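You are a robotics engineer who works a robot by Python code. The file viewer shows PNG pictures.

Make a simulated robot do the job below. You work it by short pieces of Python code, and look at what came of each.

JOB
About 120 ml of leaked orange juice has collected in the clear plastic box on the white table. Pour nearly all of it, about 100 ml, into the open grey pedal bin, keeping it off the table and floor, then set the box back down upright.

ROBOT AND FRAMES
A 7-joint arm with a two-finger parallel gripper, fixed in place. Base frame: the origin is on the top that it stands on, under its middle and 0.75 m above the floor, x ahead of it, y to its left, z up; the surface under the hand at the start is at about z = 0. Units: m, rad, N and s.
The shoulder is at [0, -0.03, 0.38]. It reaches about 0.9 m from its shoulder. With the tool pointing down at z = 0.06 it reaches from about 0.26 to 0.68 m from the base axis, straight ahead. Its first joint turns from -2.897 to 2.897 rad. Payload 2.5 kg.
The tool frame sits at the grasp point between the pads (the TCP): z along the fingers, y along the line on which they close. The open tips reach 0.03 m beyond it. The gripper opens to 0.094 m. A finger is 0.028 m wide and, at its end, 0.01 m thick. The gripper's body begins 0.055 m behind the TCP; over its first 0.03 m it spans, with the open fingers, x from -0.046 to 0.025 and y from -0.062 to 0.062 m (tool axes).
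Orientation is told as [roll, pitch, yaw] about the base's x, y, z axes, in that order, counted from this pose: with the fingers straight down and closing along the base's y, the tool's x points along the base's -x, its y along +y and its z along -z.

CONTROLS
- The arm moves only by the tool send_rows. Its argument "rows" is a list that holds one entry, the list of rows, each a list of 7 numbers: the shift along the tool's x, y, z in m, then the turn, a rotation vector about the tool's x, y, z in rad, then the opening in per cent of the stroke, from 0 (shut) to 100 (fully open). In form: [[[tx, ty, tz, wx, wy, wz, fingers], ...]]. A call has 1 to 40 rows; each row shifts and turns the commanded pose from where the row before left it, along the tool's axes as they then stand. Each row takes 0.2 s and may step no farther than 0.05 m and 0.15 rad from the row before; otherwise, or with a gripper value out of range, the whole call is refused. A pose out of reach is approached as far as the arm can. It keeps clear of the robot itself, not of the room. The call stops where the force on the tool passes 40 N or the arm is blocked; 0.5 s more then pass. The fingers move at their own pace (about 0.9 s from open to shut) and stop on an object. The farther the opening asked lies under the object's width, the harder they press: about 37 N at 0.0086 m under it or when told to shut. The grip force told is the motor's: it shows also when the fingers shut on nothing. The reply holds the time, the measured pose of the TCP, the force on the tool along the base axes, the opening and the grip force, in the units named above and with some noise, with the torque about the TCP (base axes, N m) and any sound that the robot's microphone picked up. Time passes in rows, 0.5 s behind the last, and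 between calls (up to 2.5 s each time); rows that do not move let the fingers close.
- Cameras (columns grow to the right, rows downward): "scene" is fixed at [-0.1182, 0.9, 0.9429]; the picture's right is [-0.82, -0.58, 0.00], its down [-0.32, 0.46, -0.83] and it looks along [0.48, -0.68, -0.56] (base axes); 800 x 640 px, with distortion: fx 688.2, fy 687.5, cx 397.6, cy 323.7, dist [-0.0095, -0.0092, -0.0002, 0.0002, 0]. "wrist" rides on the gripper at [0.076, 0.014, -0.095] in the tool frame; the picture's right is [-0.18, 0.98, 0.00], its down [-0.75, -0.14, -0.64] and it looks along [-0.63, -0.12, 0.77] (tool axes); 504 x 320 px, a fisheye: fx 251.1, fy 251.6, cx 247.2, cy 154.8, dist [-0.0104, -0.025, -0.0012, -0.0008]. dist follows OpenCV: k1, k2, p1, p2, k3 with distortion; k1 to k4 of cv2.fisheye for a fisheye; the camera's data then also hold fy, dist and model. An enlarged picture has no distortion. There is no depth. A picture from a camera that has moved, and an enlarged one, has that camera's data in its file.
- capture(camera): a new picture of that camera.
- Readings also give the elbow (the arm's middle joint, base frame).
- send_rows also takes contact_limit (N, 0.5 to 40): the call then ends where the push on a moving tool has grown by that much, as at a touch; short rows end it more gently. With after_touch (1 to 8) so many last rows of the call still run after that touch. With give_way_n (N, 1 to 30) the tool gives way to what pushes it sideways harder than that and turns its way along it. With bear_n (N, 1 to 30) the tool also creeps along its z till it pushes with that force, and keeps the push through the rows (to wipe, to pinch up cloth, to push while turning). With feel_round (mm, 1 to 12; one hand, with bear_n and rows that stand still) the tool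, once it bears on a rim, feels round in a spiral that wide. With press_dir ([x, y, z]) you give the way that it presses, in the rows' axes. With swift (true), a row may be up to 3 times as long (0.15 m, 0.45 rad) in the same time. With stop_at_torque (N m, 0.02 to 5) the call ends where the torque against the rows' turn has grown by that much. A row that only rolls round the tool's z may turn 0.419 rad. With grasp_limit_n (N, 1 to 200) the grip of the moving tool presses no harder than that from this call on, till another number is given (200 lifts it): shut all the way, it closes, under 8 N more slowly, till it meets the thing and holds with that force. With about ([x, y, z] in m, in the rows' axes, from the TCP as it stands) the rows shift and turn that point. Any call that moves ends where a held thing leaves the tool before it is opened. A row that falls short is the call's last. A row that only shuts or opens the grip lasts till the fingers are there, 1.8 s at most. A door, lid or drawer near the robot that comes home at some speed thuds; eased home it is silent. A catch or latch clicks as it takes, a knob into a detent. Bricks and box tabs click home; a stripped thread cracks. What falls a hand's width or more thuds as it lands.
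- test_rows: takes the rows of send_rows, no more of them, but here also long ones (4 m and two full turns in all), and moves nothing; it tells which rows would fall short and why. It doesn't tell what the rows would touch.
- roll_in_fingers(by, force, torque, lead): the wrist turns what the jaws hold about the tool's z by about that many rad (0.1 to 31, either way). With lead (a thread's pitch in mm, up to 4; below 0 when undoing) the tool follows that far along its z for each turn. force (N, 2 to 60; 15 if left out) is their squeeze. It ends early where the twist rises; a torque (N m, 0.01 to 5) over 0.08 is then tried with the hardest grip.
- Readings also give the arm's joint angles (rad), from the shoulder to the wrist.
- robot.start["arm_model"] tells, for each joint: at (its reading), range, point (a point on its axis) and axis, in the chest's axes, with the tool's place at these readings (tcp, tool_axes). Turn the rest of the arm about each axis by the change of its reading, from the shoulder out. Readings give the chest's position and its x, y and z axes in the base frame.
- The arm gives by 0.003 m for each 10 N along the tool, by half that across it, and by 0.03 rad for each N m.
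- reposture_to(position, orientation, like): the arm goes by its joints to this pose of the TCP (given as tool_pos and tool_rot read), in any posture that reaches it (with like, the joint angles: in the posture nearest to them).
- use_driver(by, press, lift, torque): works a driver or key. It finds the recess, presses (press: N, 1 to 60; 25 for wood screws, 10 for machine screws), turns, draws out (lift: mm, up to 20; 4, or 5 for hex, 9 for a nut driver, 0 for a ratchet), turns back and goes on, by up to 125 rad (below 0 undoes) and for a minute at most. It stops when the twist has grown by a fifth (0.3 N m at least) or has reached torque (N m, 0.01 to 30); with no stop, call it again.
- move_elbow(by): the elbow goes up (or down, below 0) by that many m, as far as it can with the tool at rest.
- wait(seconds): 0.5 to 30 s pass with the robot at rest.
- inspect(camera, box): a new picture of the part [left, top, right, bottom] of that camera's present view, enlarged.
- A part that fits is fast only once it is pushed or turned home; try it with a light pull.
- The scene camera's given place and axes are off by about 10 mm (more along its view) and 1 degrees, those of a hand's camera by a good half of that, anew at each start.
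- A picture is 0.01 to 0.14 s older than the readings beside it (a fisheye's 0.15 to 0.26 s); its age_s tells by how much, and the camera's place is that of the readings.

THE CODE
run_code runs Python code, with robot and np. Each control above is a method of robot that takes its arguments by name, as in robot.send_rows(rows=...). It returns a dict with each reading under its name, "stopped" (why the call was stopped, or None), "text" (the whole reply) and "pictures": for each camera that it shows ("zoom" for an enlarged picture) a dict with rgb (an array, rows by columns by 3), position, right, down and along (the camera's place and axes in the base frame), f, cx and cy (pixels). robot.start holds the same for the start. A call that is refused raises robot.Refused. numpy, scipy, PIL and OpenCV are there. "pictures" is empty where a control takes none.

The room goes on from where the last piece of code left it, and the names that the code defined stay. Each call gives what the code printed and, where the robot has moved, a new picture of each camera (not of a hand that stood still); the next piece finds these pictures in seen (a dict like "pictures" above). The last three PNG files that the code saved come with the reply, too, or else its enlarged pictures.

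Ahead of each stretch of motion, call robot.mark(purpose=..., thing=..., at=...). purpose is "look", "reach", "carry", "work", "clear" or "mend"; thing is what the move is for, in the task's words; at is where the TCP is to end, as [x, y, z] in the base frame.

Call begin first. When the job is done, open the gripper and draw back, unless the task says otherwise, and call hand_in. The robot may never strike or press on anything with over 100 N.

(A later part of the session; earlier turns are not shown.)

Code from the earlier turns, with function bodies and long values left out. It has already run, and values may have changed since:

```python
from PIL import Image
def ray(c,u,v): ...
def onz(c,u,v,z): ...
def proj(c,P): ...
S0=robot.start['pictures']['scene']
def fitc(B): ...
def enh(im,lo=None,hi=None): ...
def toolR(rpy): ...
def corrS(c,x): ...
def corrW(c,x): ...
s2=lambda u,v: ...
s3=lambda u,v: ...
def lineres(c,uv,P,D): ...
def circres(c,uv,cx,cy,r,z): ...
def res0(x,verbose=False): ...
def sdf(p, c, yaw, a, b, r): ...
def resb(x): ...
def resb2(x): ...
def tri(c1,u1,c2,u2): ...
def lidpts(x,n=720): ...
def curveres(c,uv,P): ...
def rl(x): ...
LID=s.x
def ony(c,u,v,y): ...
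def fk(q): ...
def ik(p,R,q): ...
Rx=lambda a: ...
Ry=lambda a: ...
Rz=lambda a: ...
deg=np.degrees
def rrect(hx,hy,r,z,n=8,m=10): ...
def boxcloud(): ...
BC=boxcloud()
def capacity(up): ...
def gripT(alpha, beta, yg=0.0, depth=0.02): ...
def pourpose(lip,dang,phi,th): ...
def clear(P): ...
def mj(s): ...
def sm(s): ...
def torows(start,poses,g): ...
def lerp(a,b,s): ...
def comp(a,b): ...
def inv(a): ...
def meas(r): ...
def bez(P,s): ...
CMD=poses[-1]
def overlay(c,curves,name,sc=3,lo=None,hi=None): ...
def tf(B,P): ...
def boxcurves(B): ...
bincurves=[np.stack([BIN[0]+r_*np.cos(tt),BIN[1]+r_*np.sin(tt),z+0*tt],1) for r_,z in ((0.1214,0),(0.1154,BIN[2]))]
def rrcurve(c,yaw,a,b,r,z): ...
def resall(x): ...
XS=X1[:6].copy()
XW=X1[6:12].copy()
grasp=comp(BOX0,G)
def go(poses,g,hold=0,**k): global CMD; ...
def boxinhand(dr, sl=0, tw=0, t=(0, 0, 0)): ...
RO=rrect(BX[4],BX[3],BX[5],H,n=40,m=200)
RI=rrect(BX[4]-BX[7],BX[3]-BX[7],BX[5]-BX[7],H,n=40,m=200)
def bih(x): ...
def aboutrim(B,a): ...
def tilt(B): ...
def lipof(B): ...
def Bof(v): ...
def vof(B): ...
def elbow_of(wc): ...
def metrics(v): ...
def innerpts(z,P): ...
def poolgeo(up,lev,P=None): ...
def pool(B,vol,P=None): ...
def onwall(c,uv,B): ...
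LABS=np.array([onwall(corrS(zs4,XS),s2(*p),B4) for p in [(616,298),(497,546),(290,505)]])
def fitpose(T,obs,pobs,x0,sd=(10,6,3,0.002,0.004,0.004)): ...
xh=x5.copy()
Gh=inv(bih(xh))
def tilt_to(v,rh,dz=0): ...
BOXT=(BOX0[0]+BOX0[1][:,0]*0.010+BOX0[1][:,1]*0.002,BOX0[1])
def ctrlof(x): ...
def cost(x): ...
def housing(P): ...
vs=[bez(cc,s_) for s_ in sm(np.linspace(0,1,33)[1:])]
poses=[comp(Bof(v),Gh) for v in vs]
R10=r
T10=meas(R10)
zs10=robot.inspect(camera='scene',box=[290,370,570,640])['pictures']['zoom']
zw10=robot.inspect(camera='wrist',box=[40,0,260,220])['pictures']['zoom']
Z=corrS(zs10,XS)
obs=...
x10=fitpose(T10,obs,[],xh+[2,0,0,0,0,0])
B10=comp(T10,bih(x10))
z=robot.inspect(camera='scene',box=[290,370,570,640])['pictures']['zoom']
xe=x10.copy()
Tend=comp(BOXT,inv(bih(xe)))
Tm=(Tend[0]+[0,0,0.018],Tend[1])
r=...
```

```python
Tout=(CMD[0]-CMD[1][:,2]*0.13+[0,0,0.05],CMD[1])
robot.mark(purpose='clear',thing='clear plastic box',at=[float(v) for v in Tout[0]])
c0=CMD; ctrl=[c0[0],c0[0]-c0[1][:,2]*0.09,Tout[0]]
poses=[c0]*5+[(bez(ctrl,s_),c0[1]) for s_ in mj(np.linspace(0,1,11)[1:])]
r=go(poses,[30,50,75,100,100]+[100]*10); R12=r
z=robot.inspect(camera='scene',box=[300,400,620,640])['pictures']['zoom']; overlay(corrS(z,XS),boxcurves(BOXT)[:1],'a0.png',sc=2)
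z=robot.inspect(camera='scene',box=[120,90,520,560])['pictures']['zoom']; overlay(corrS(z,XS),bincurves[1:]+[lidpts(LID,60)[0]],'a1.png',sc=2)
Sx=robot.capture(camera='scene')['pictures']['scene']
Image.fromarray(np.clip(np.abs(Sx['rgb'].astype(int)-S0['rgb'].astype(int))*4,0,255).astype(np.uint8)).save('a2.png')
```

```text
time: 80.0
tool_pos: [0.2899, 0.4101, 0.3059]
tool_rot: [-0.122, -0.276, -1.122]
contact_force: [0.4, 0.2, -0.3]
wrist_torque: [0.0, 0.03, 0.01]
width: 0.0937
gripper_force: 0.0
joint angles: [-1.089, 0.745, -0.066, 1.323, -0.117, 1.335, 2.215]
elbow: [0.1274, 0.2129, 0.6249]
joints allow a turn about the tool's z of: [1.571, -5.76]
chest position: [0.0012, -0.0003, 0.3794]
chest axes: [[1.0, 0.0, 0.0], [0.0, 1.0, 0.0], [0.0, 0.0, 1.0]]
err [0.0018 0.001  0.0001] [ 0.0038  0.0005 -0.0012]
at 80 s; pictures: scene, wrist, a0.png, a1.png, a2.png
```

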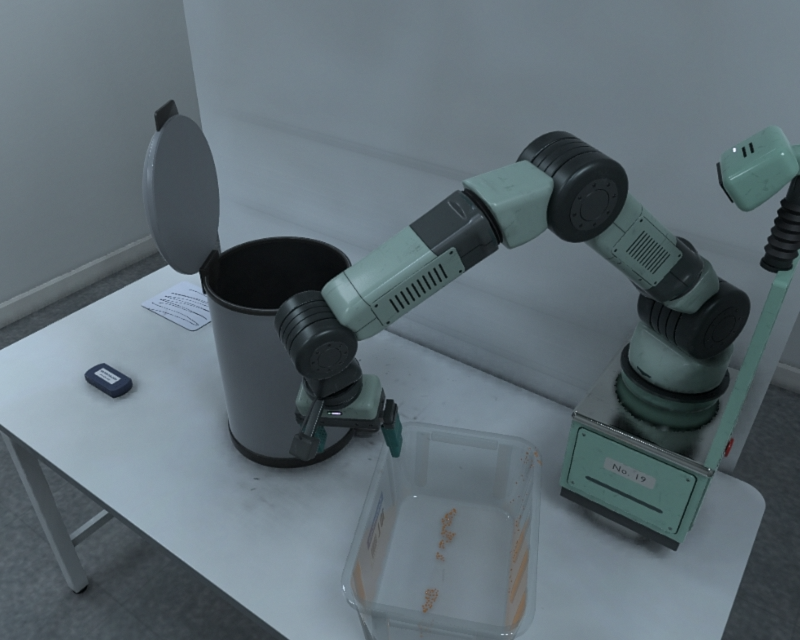

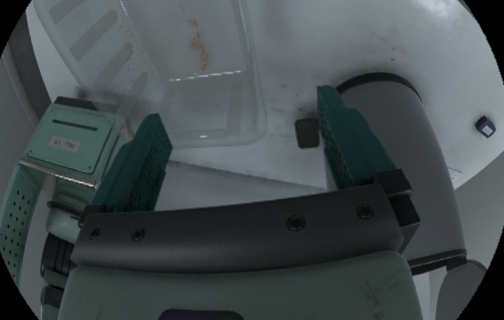

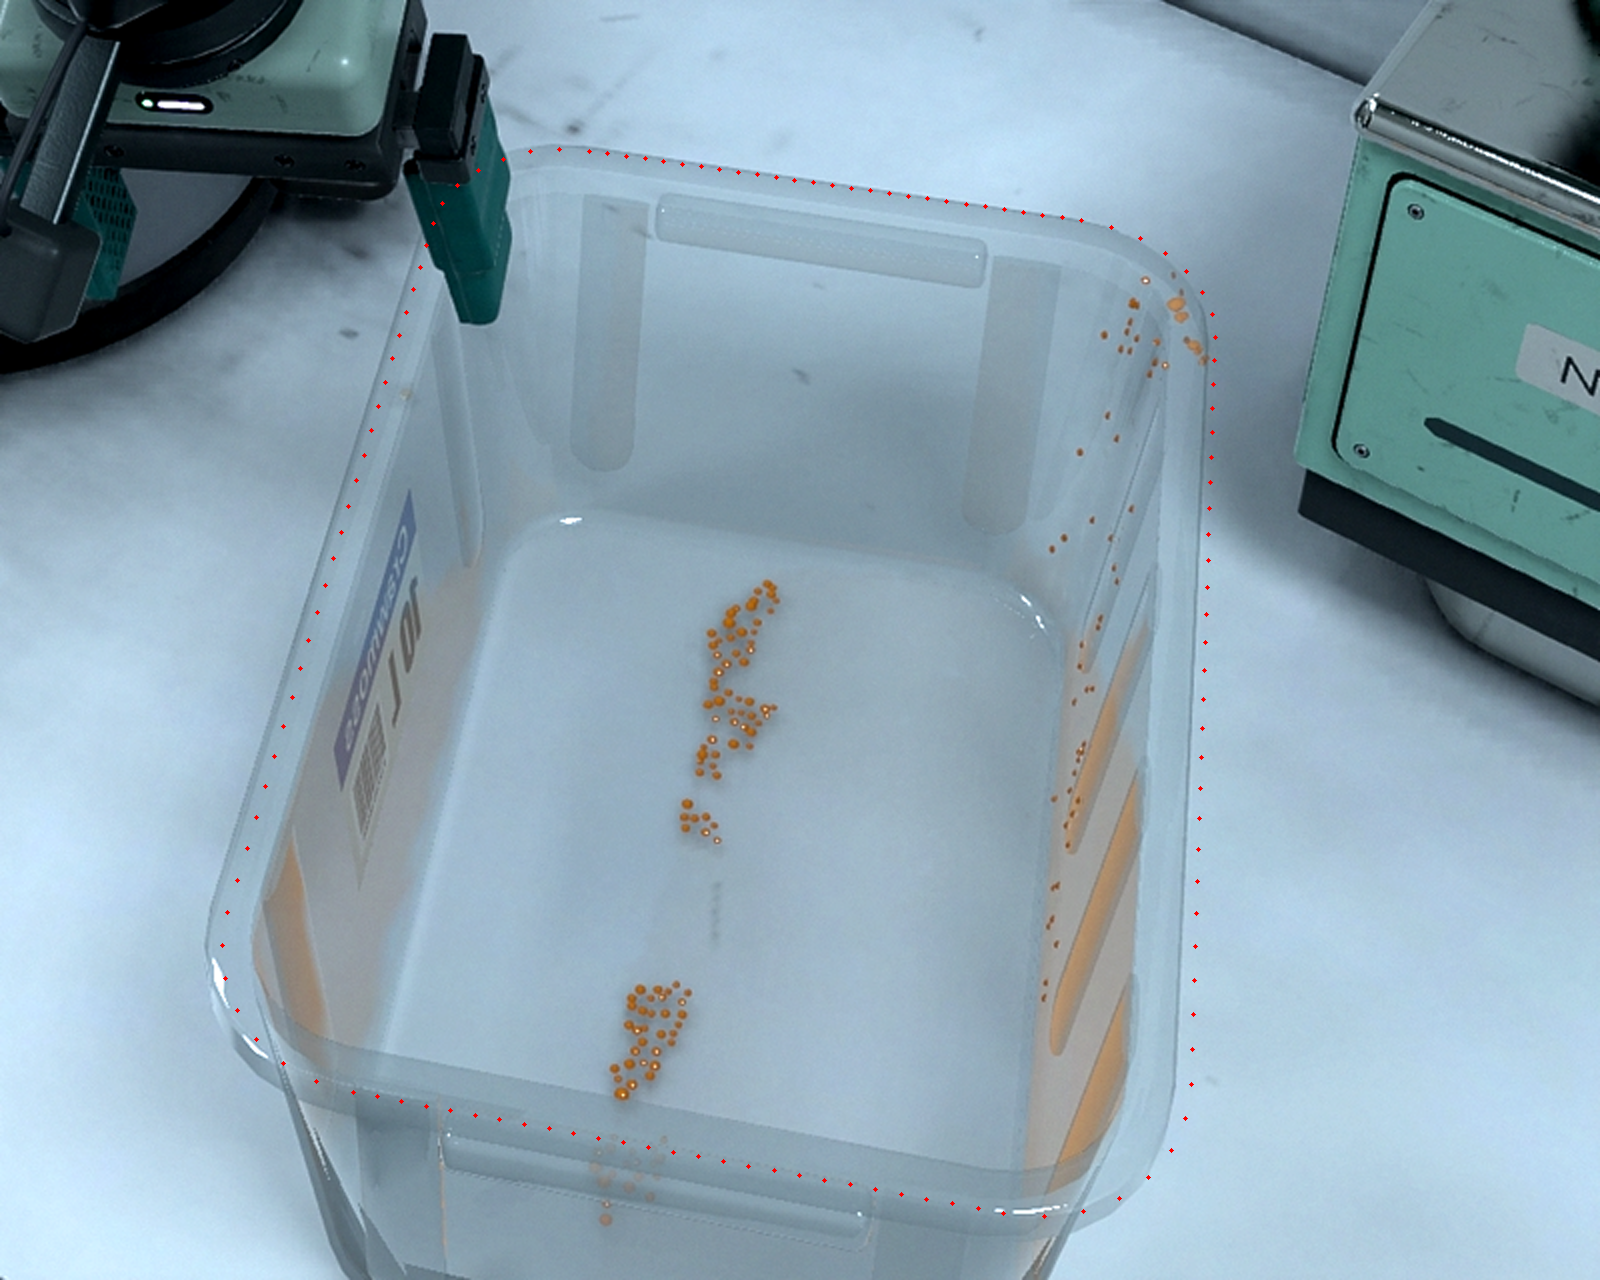

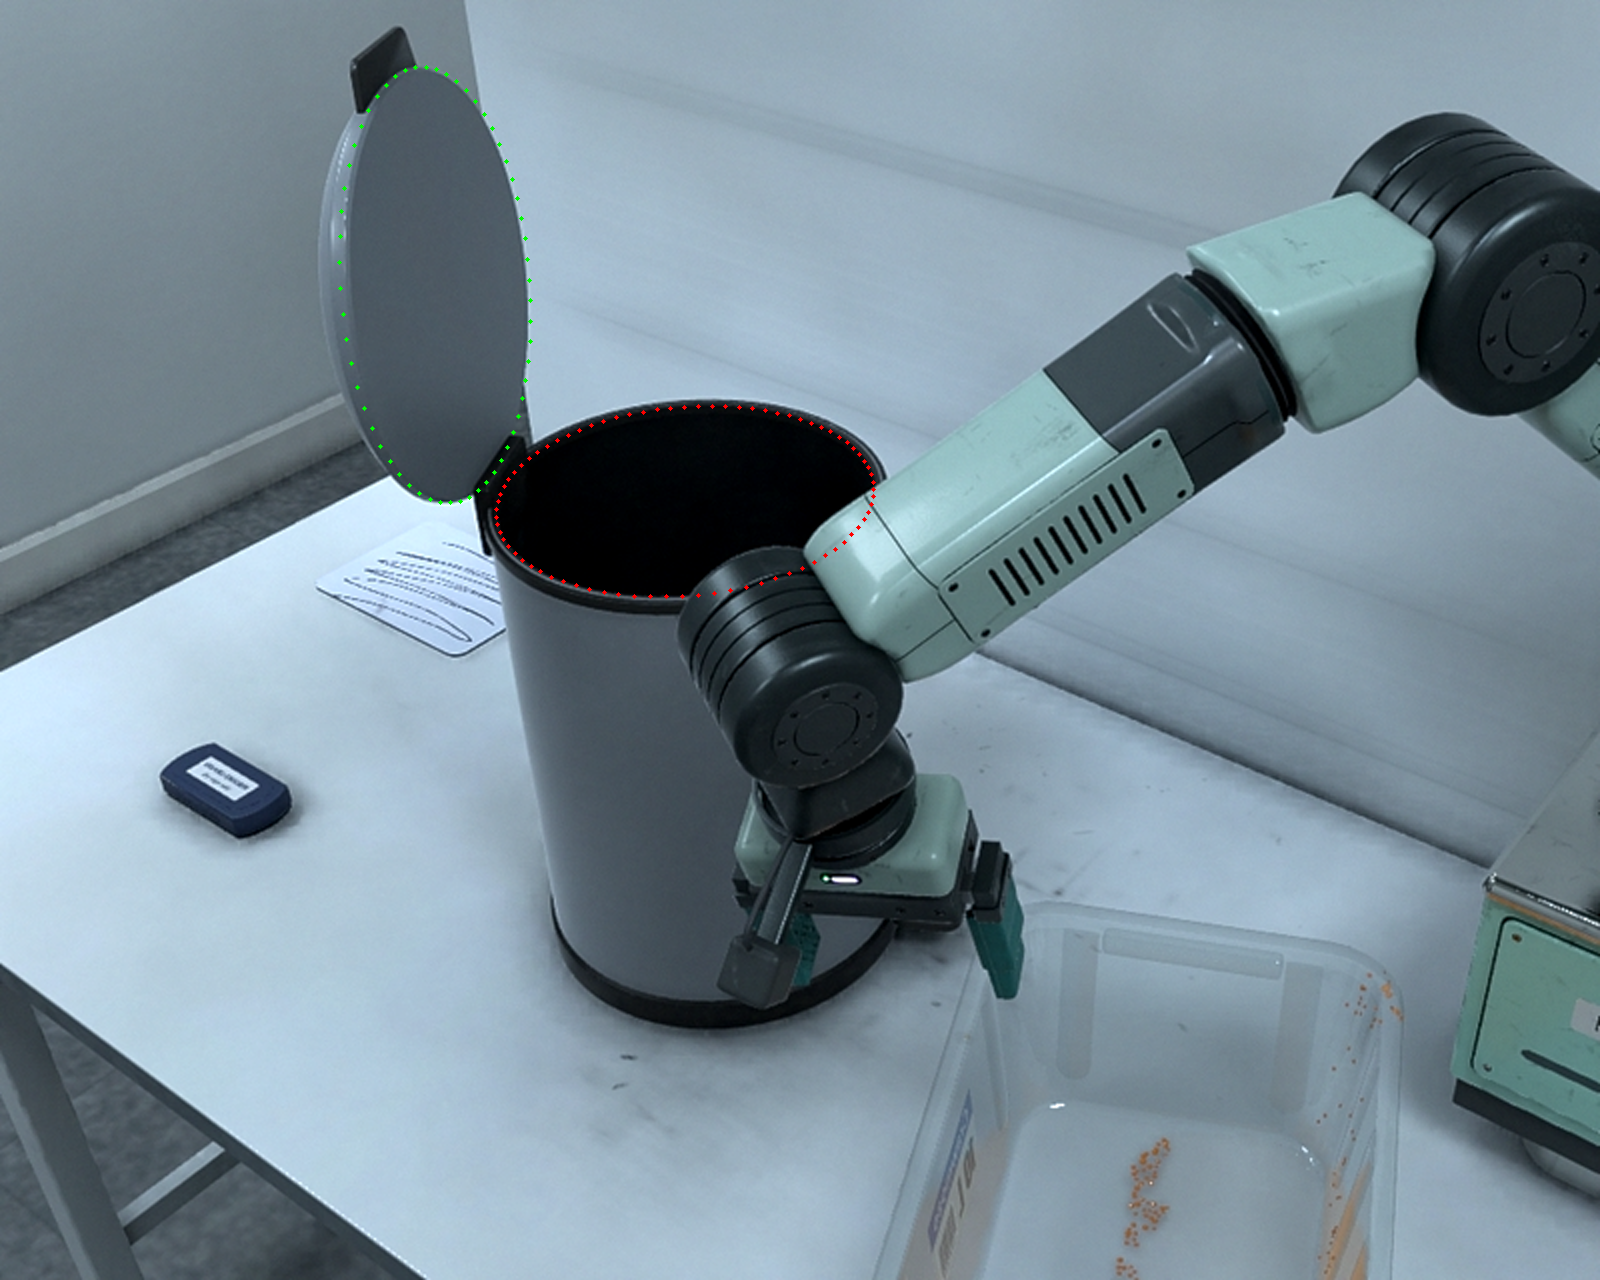

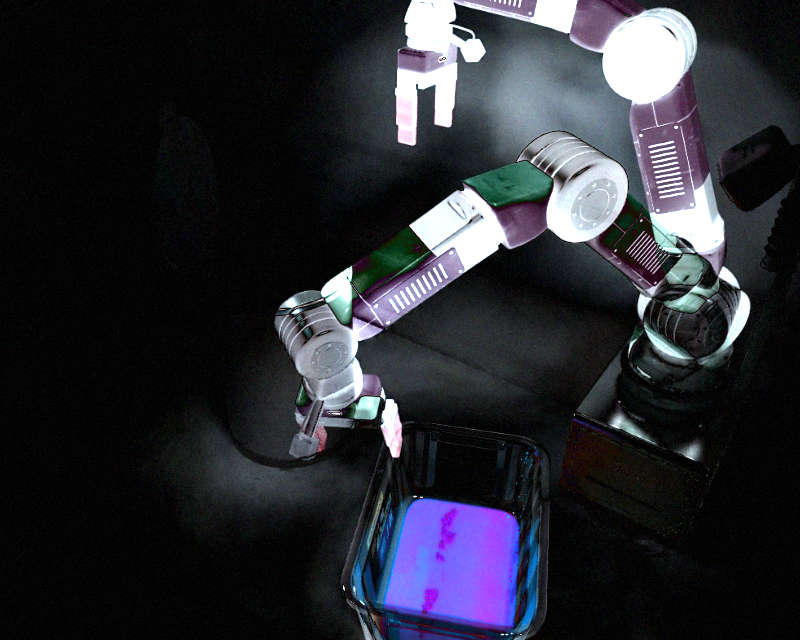

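Request:
hand_in()

```text
Handed in.
```

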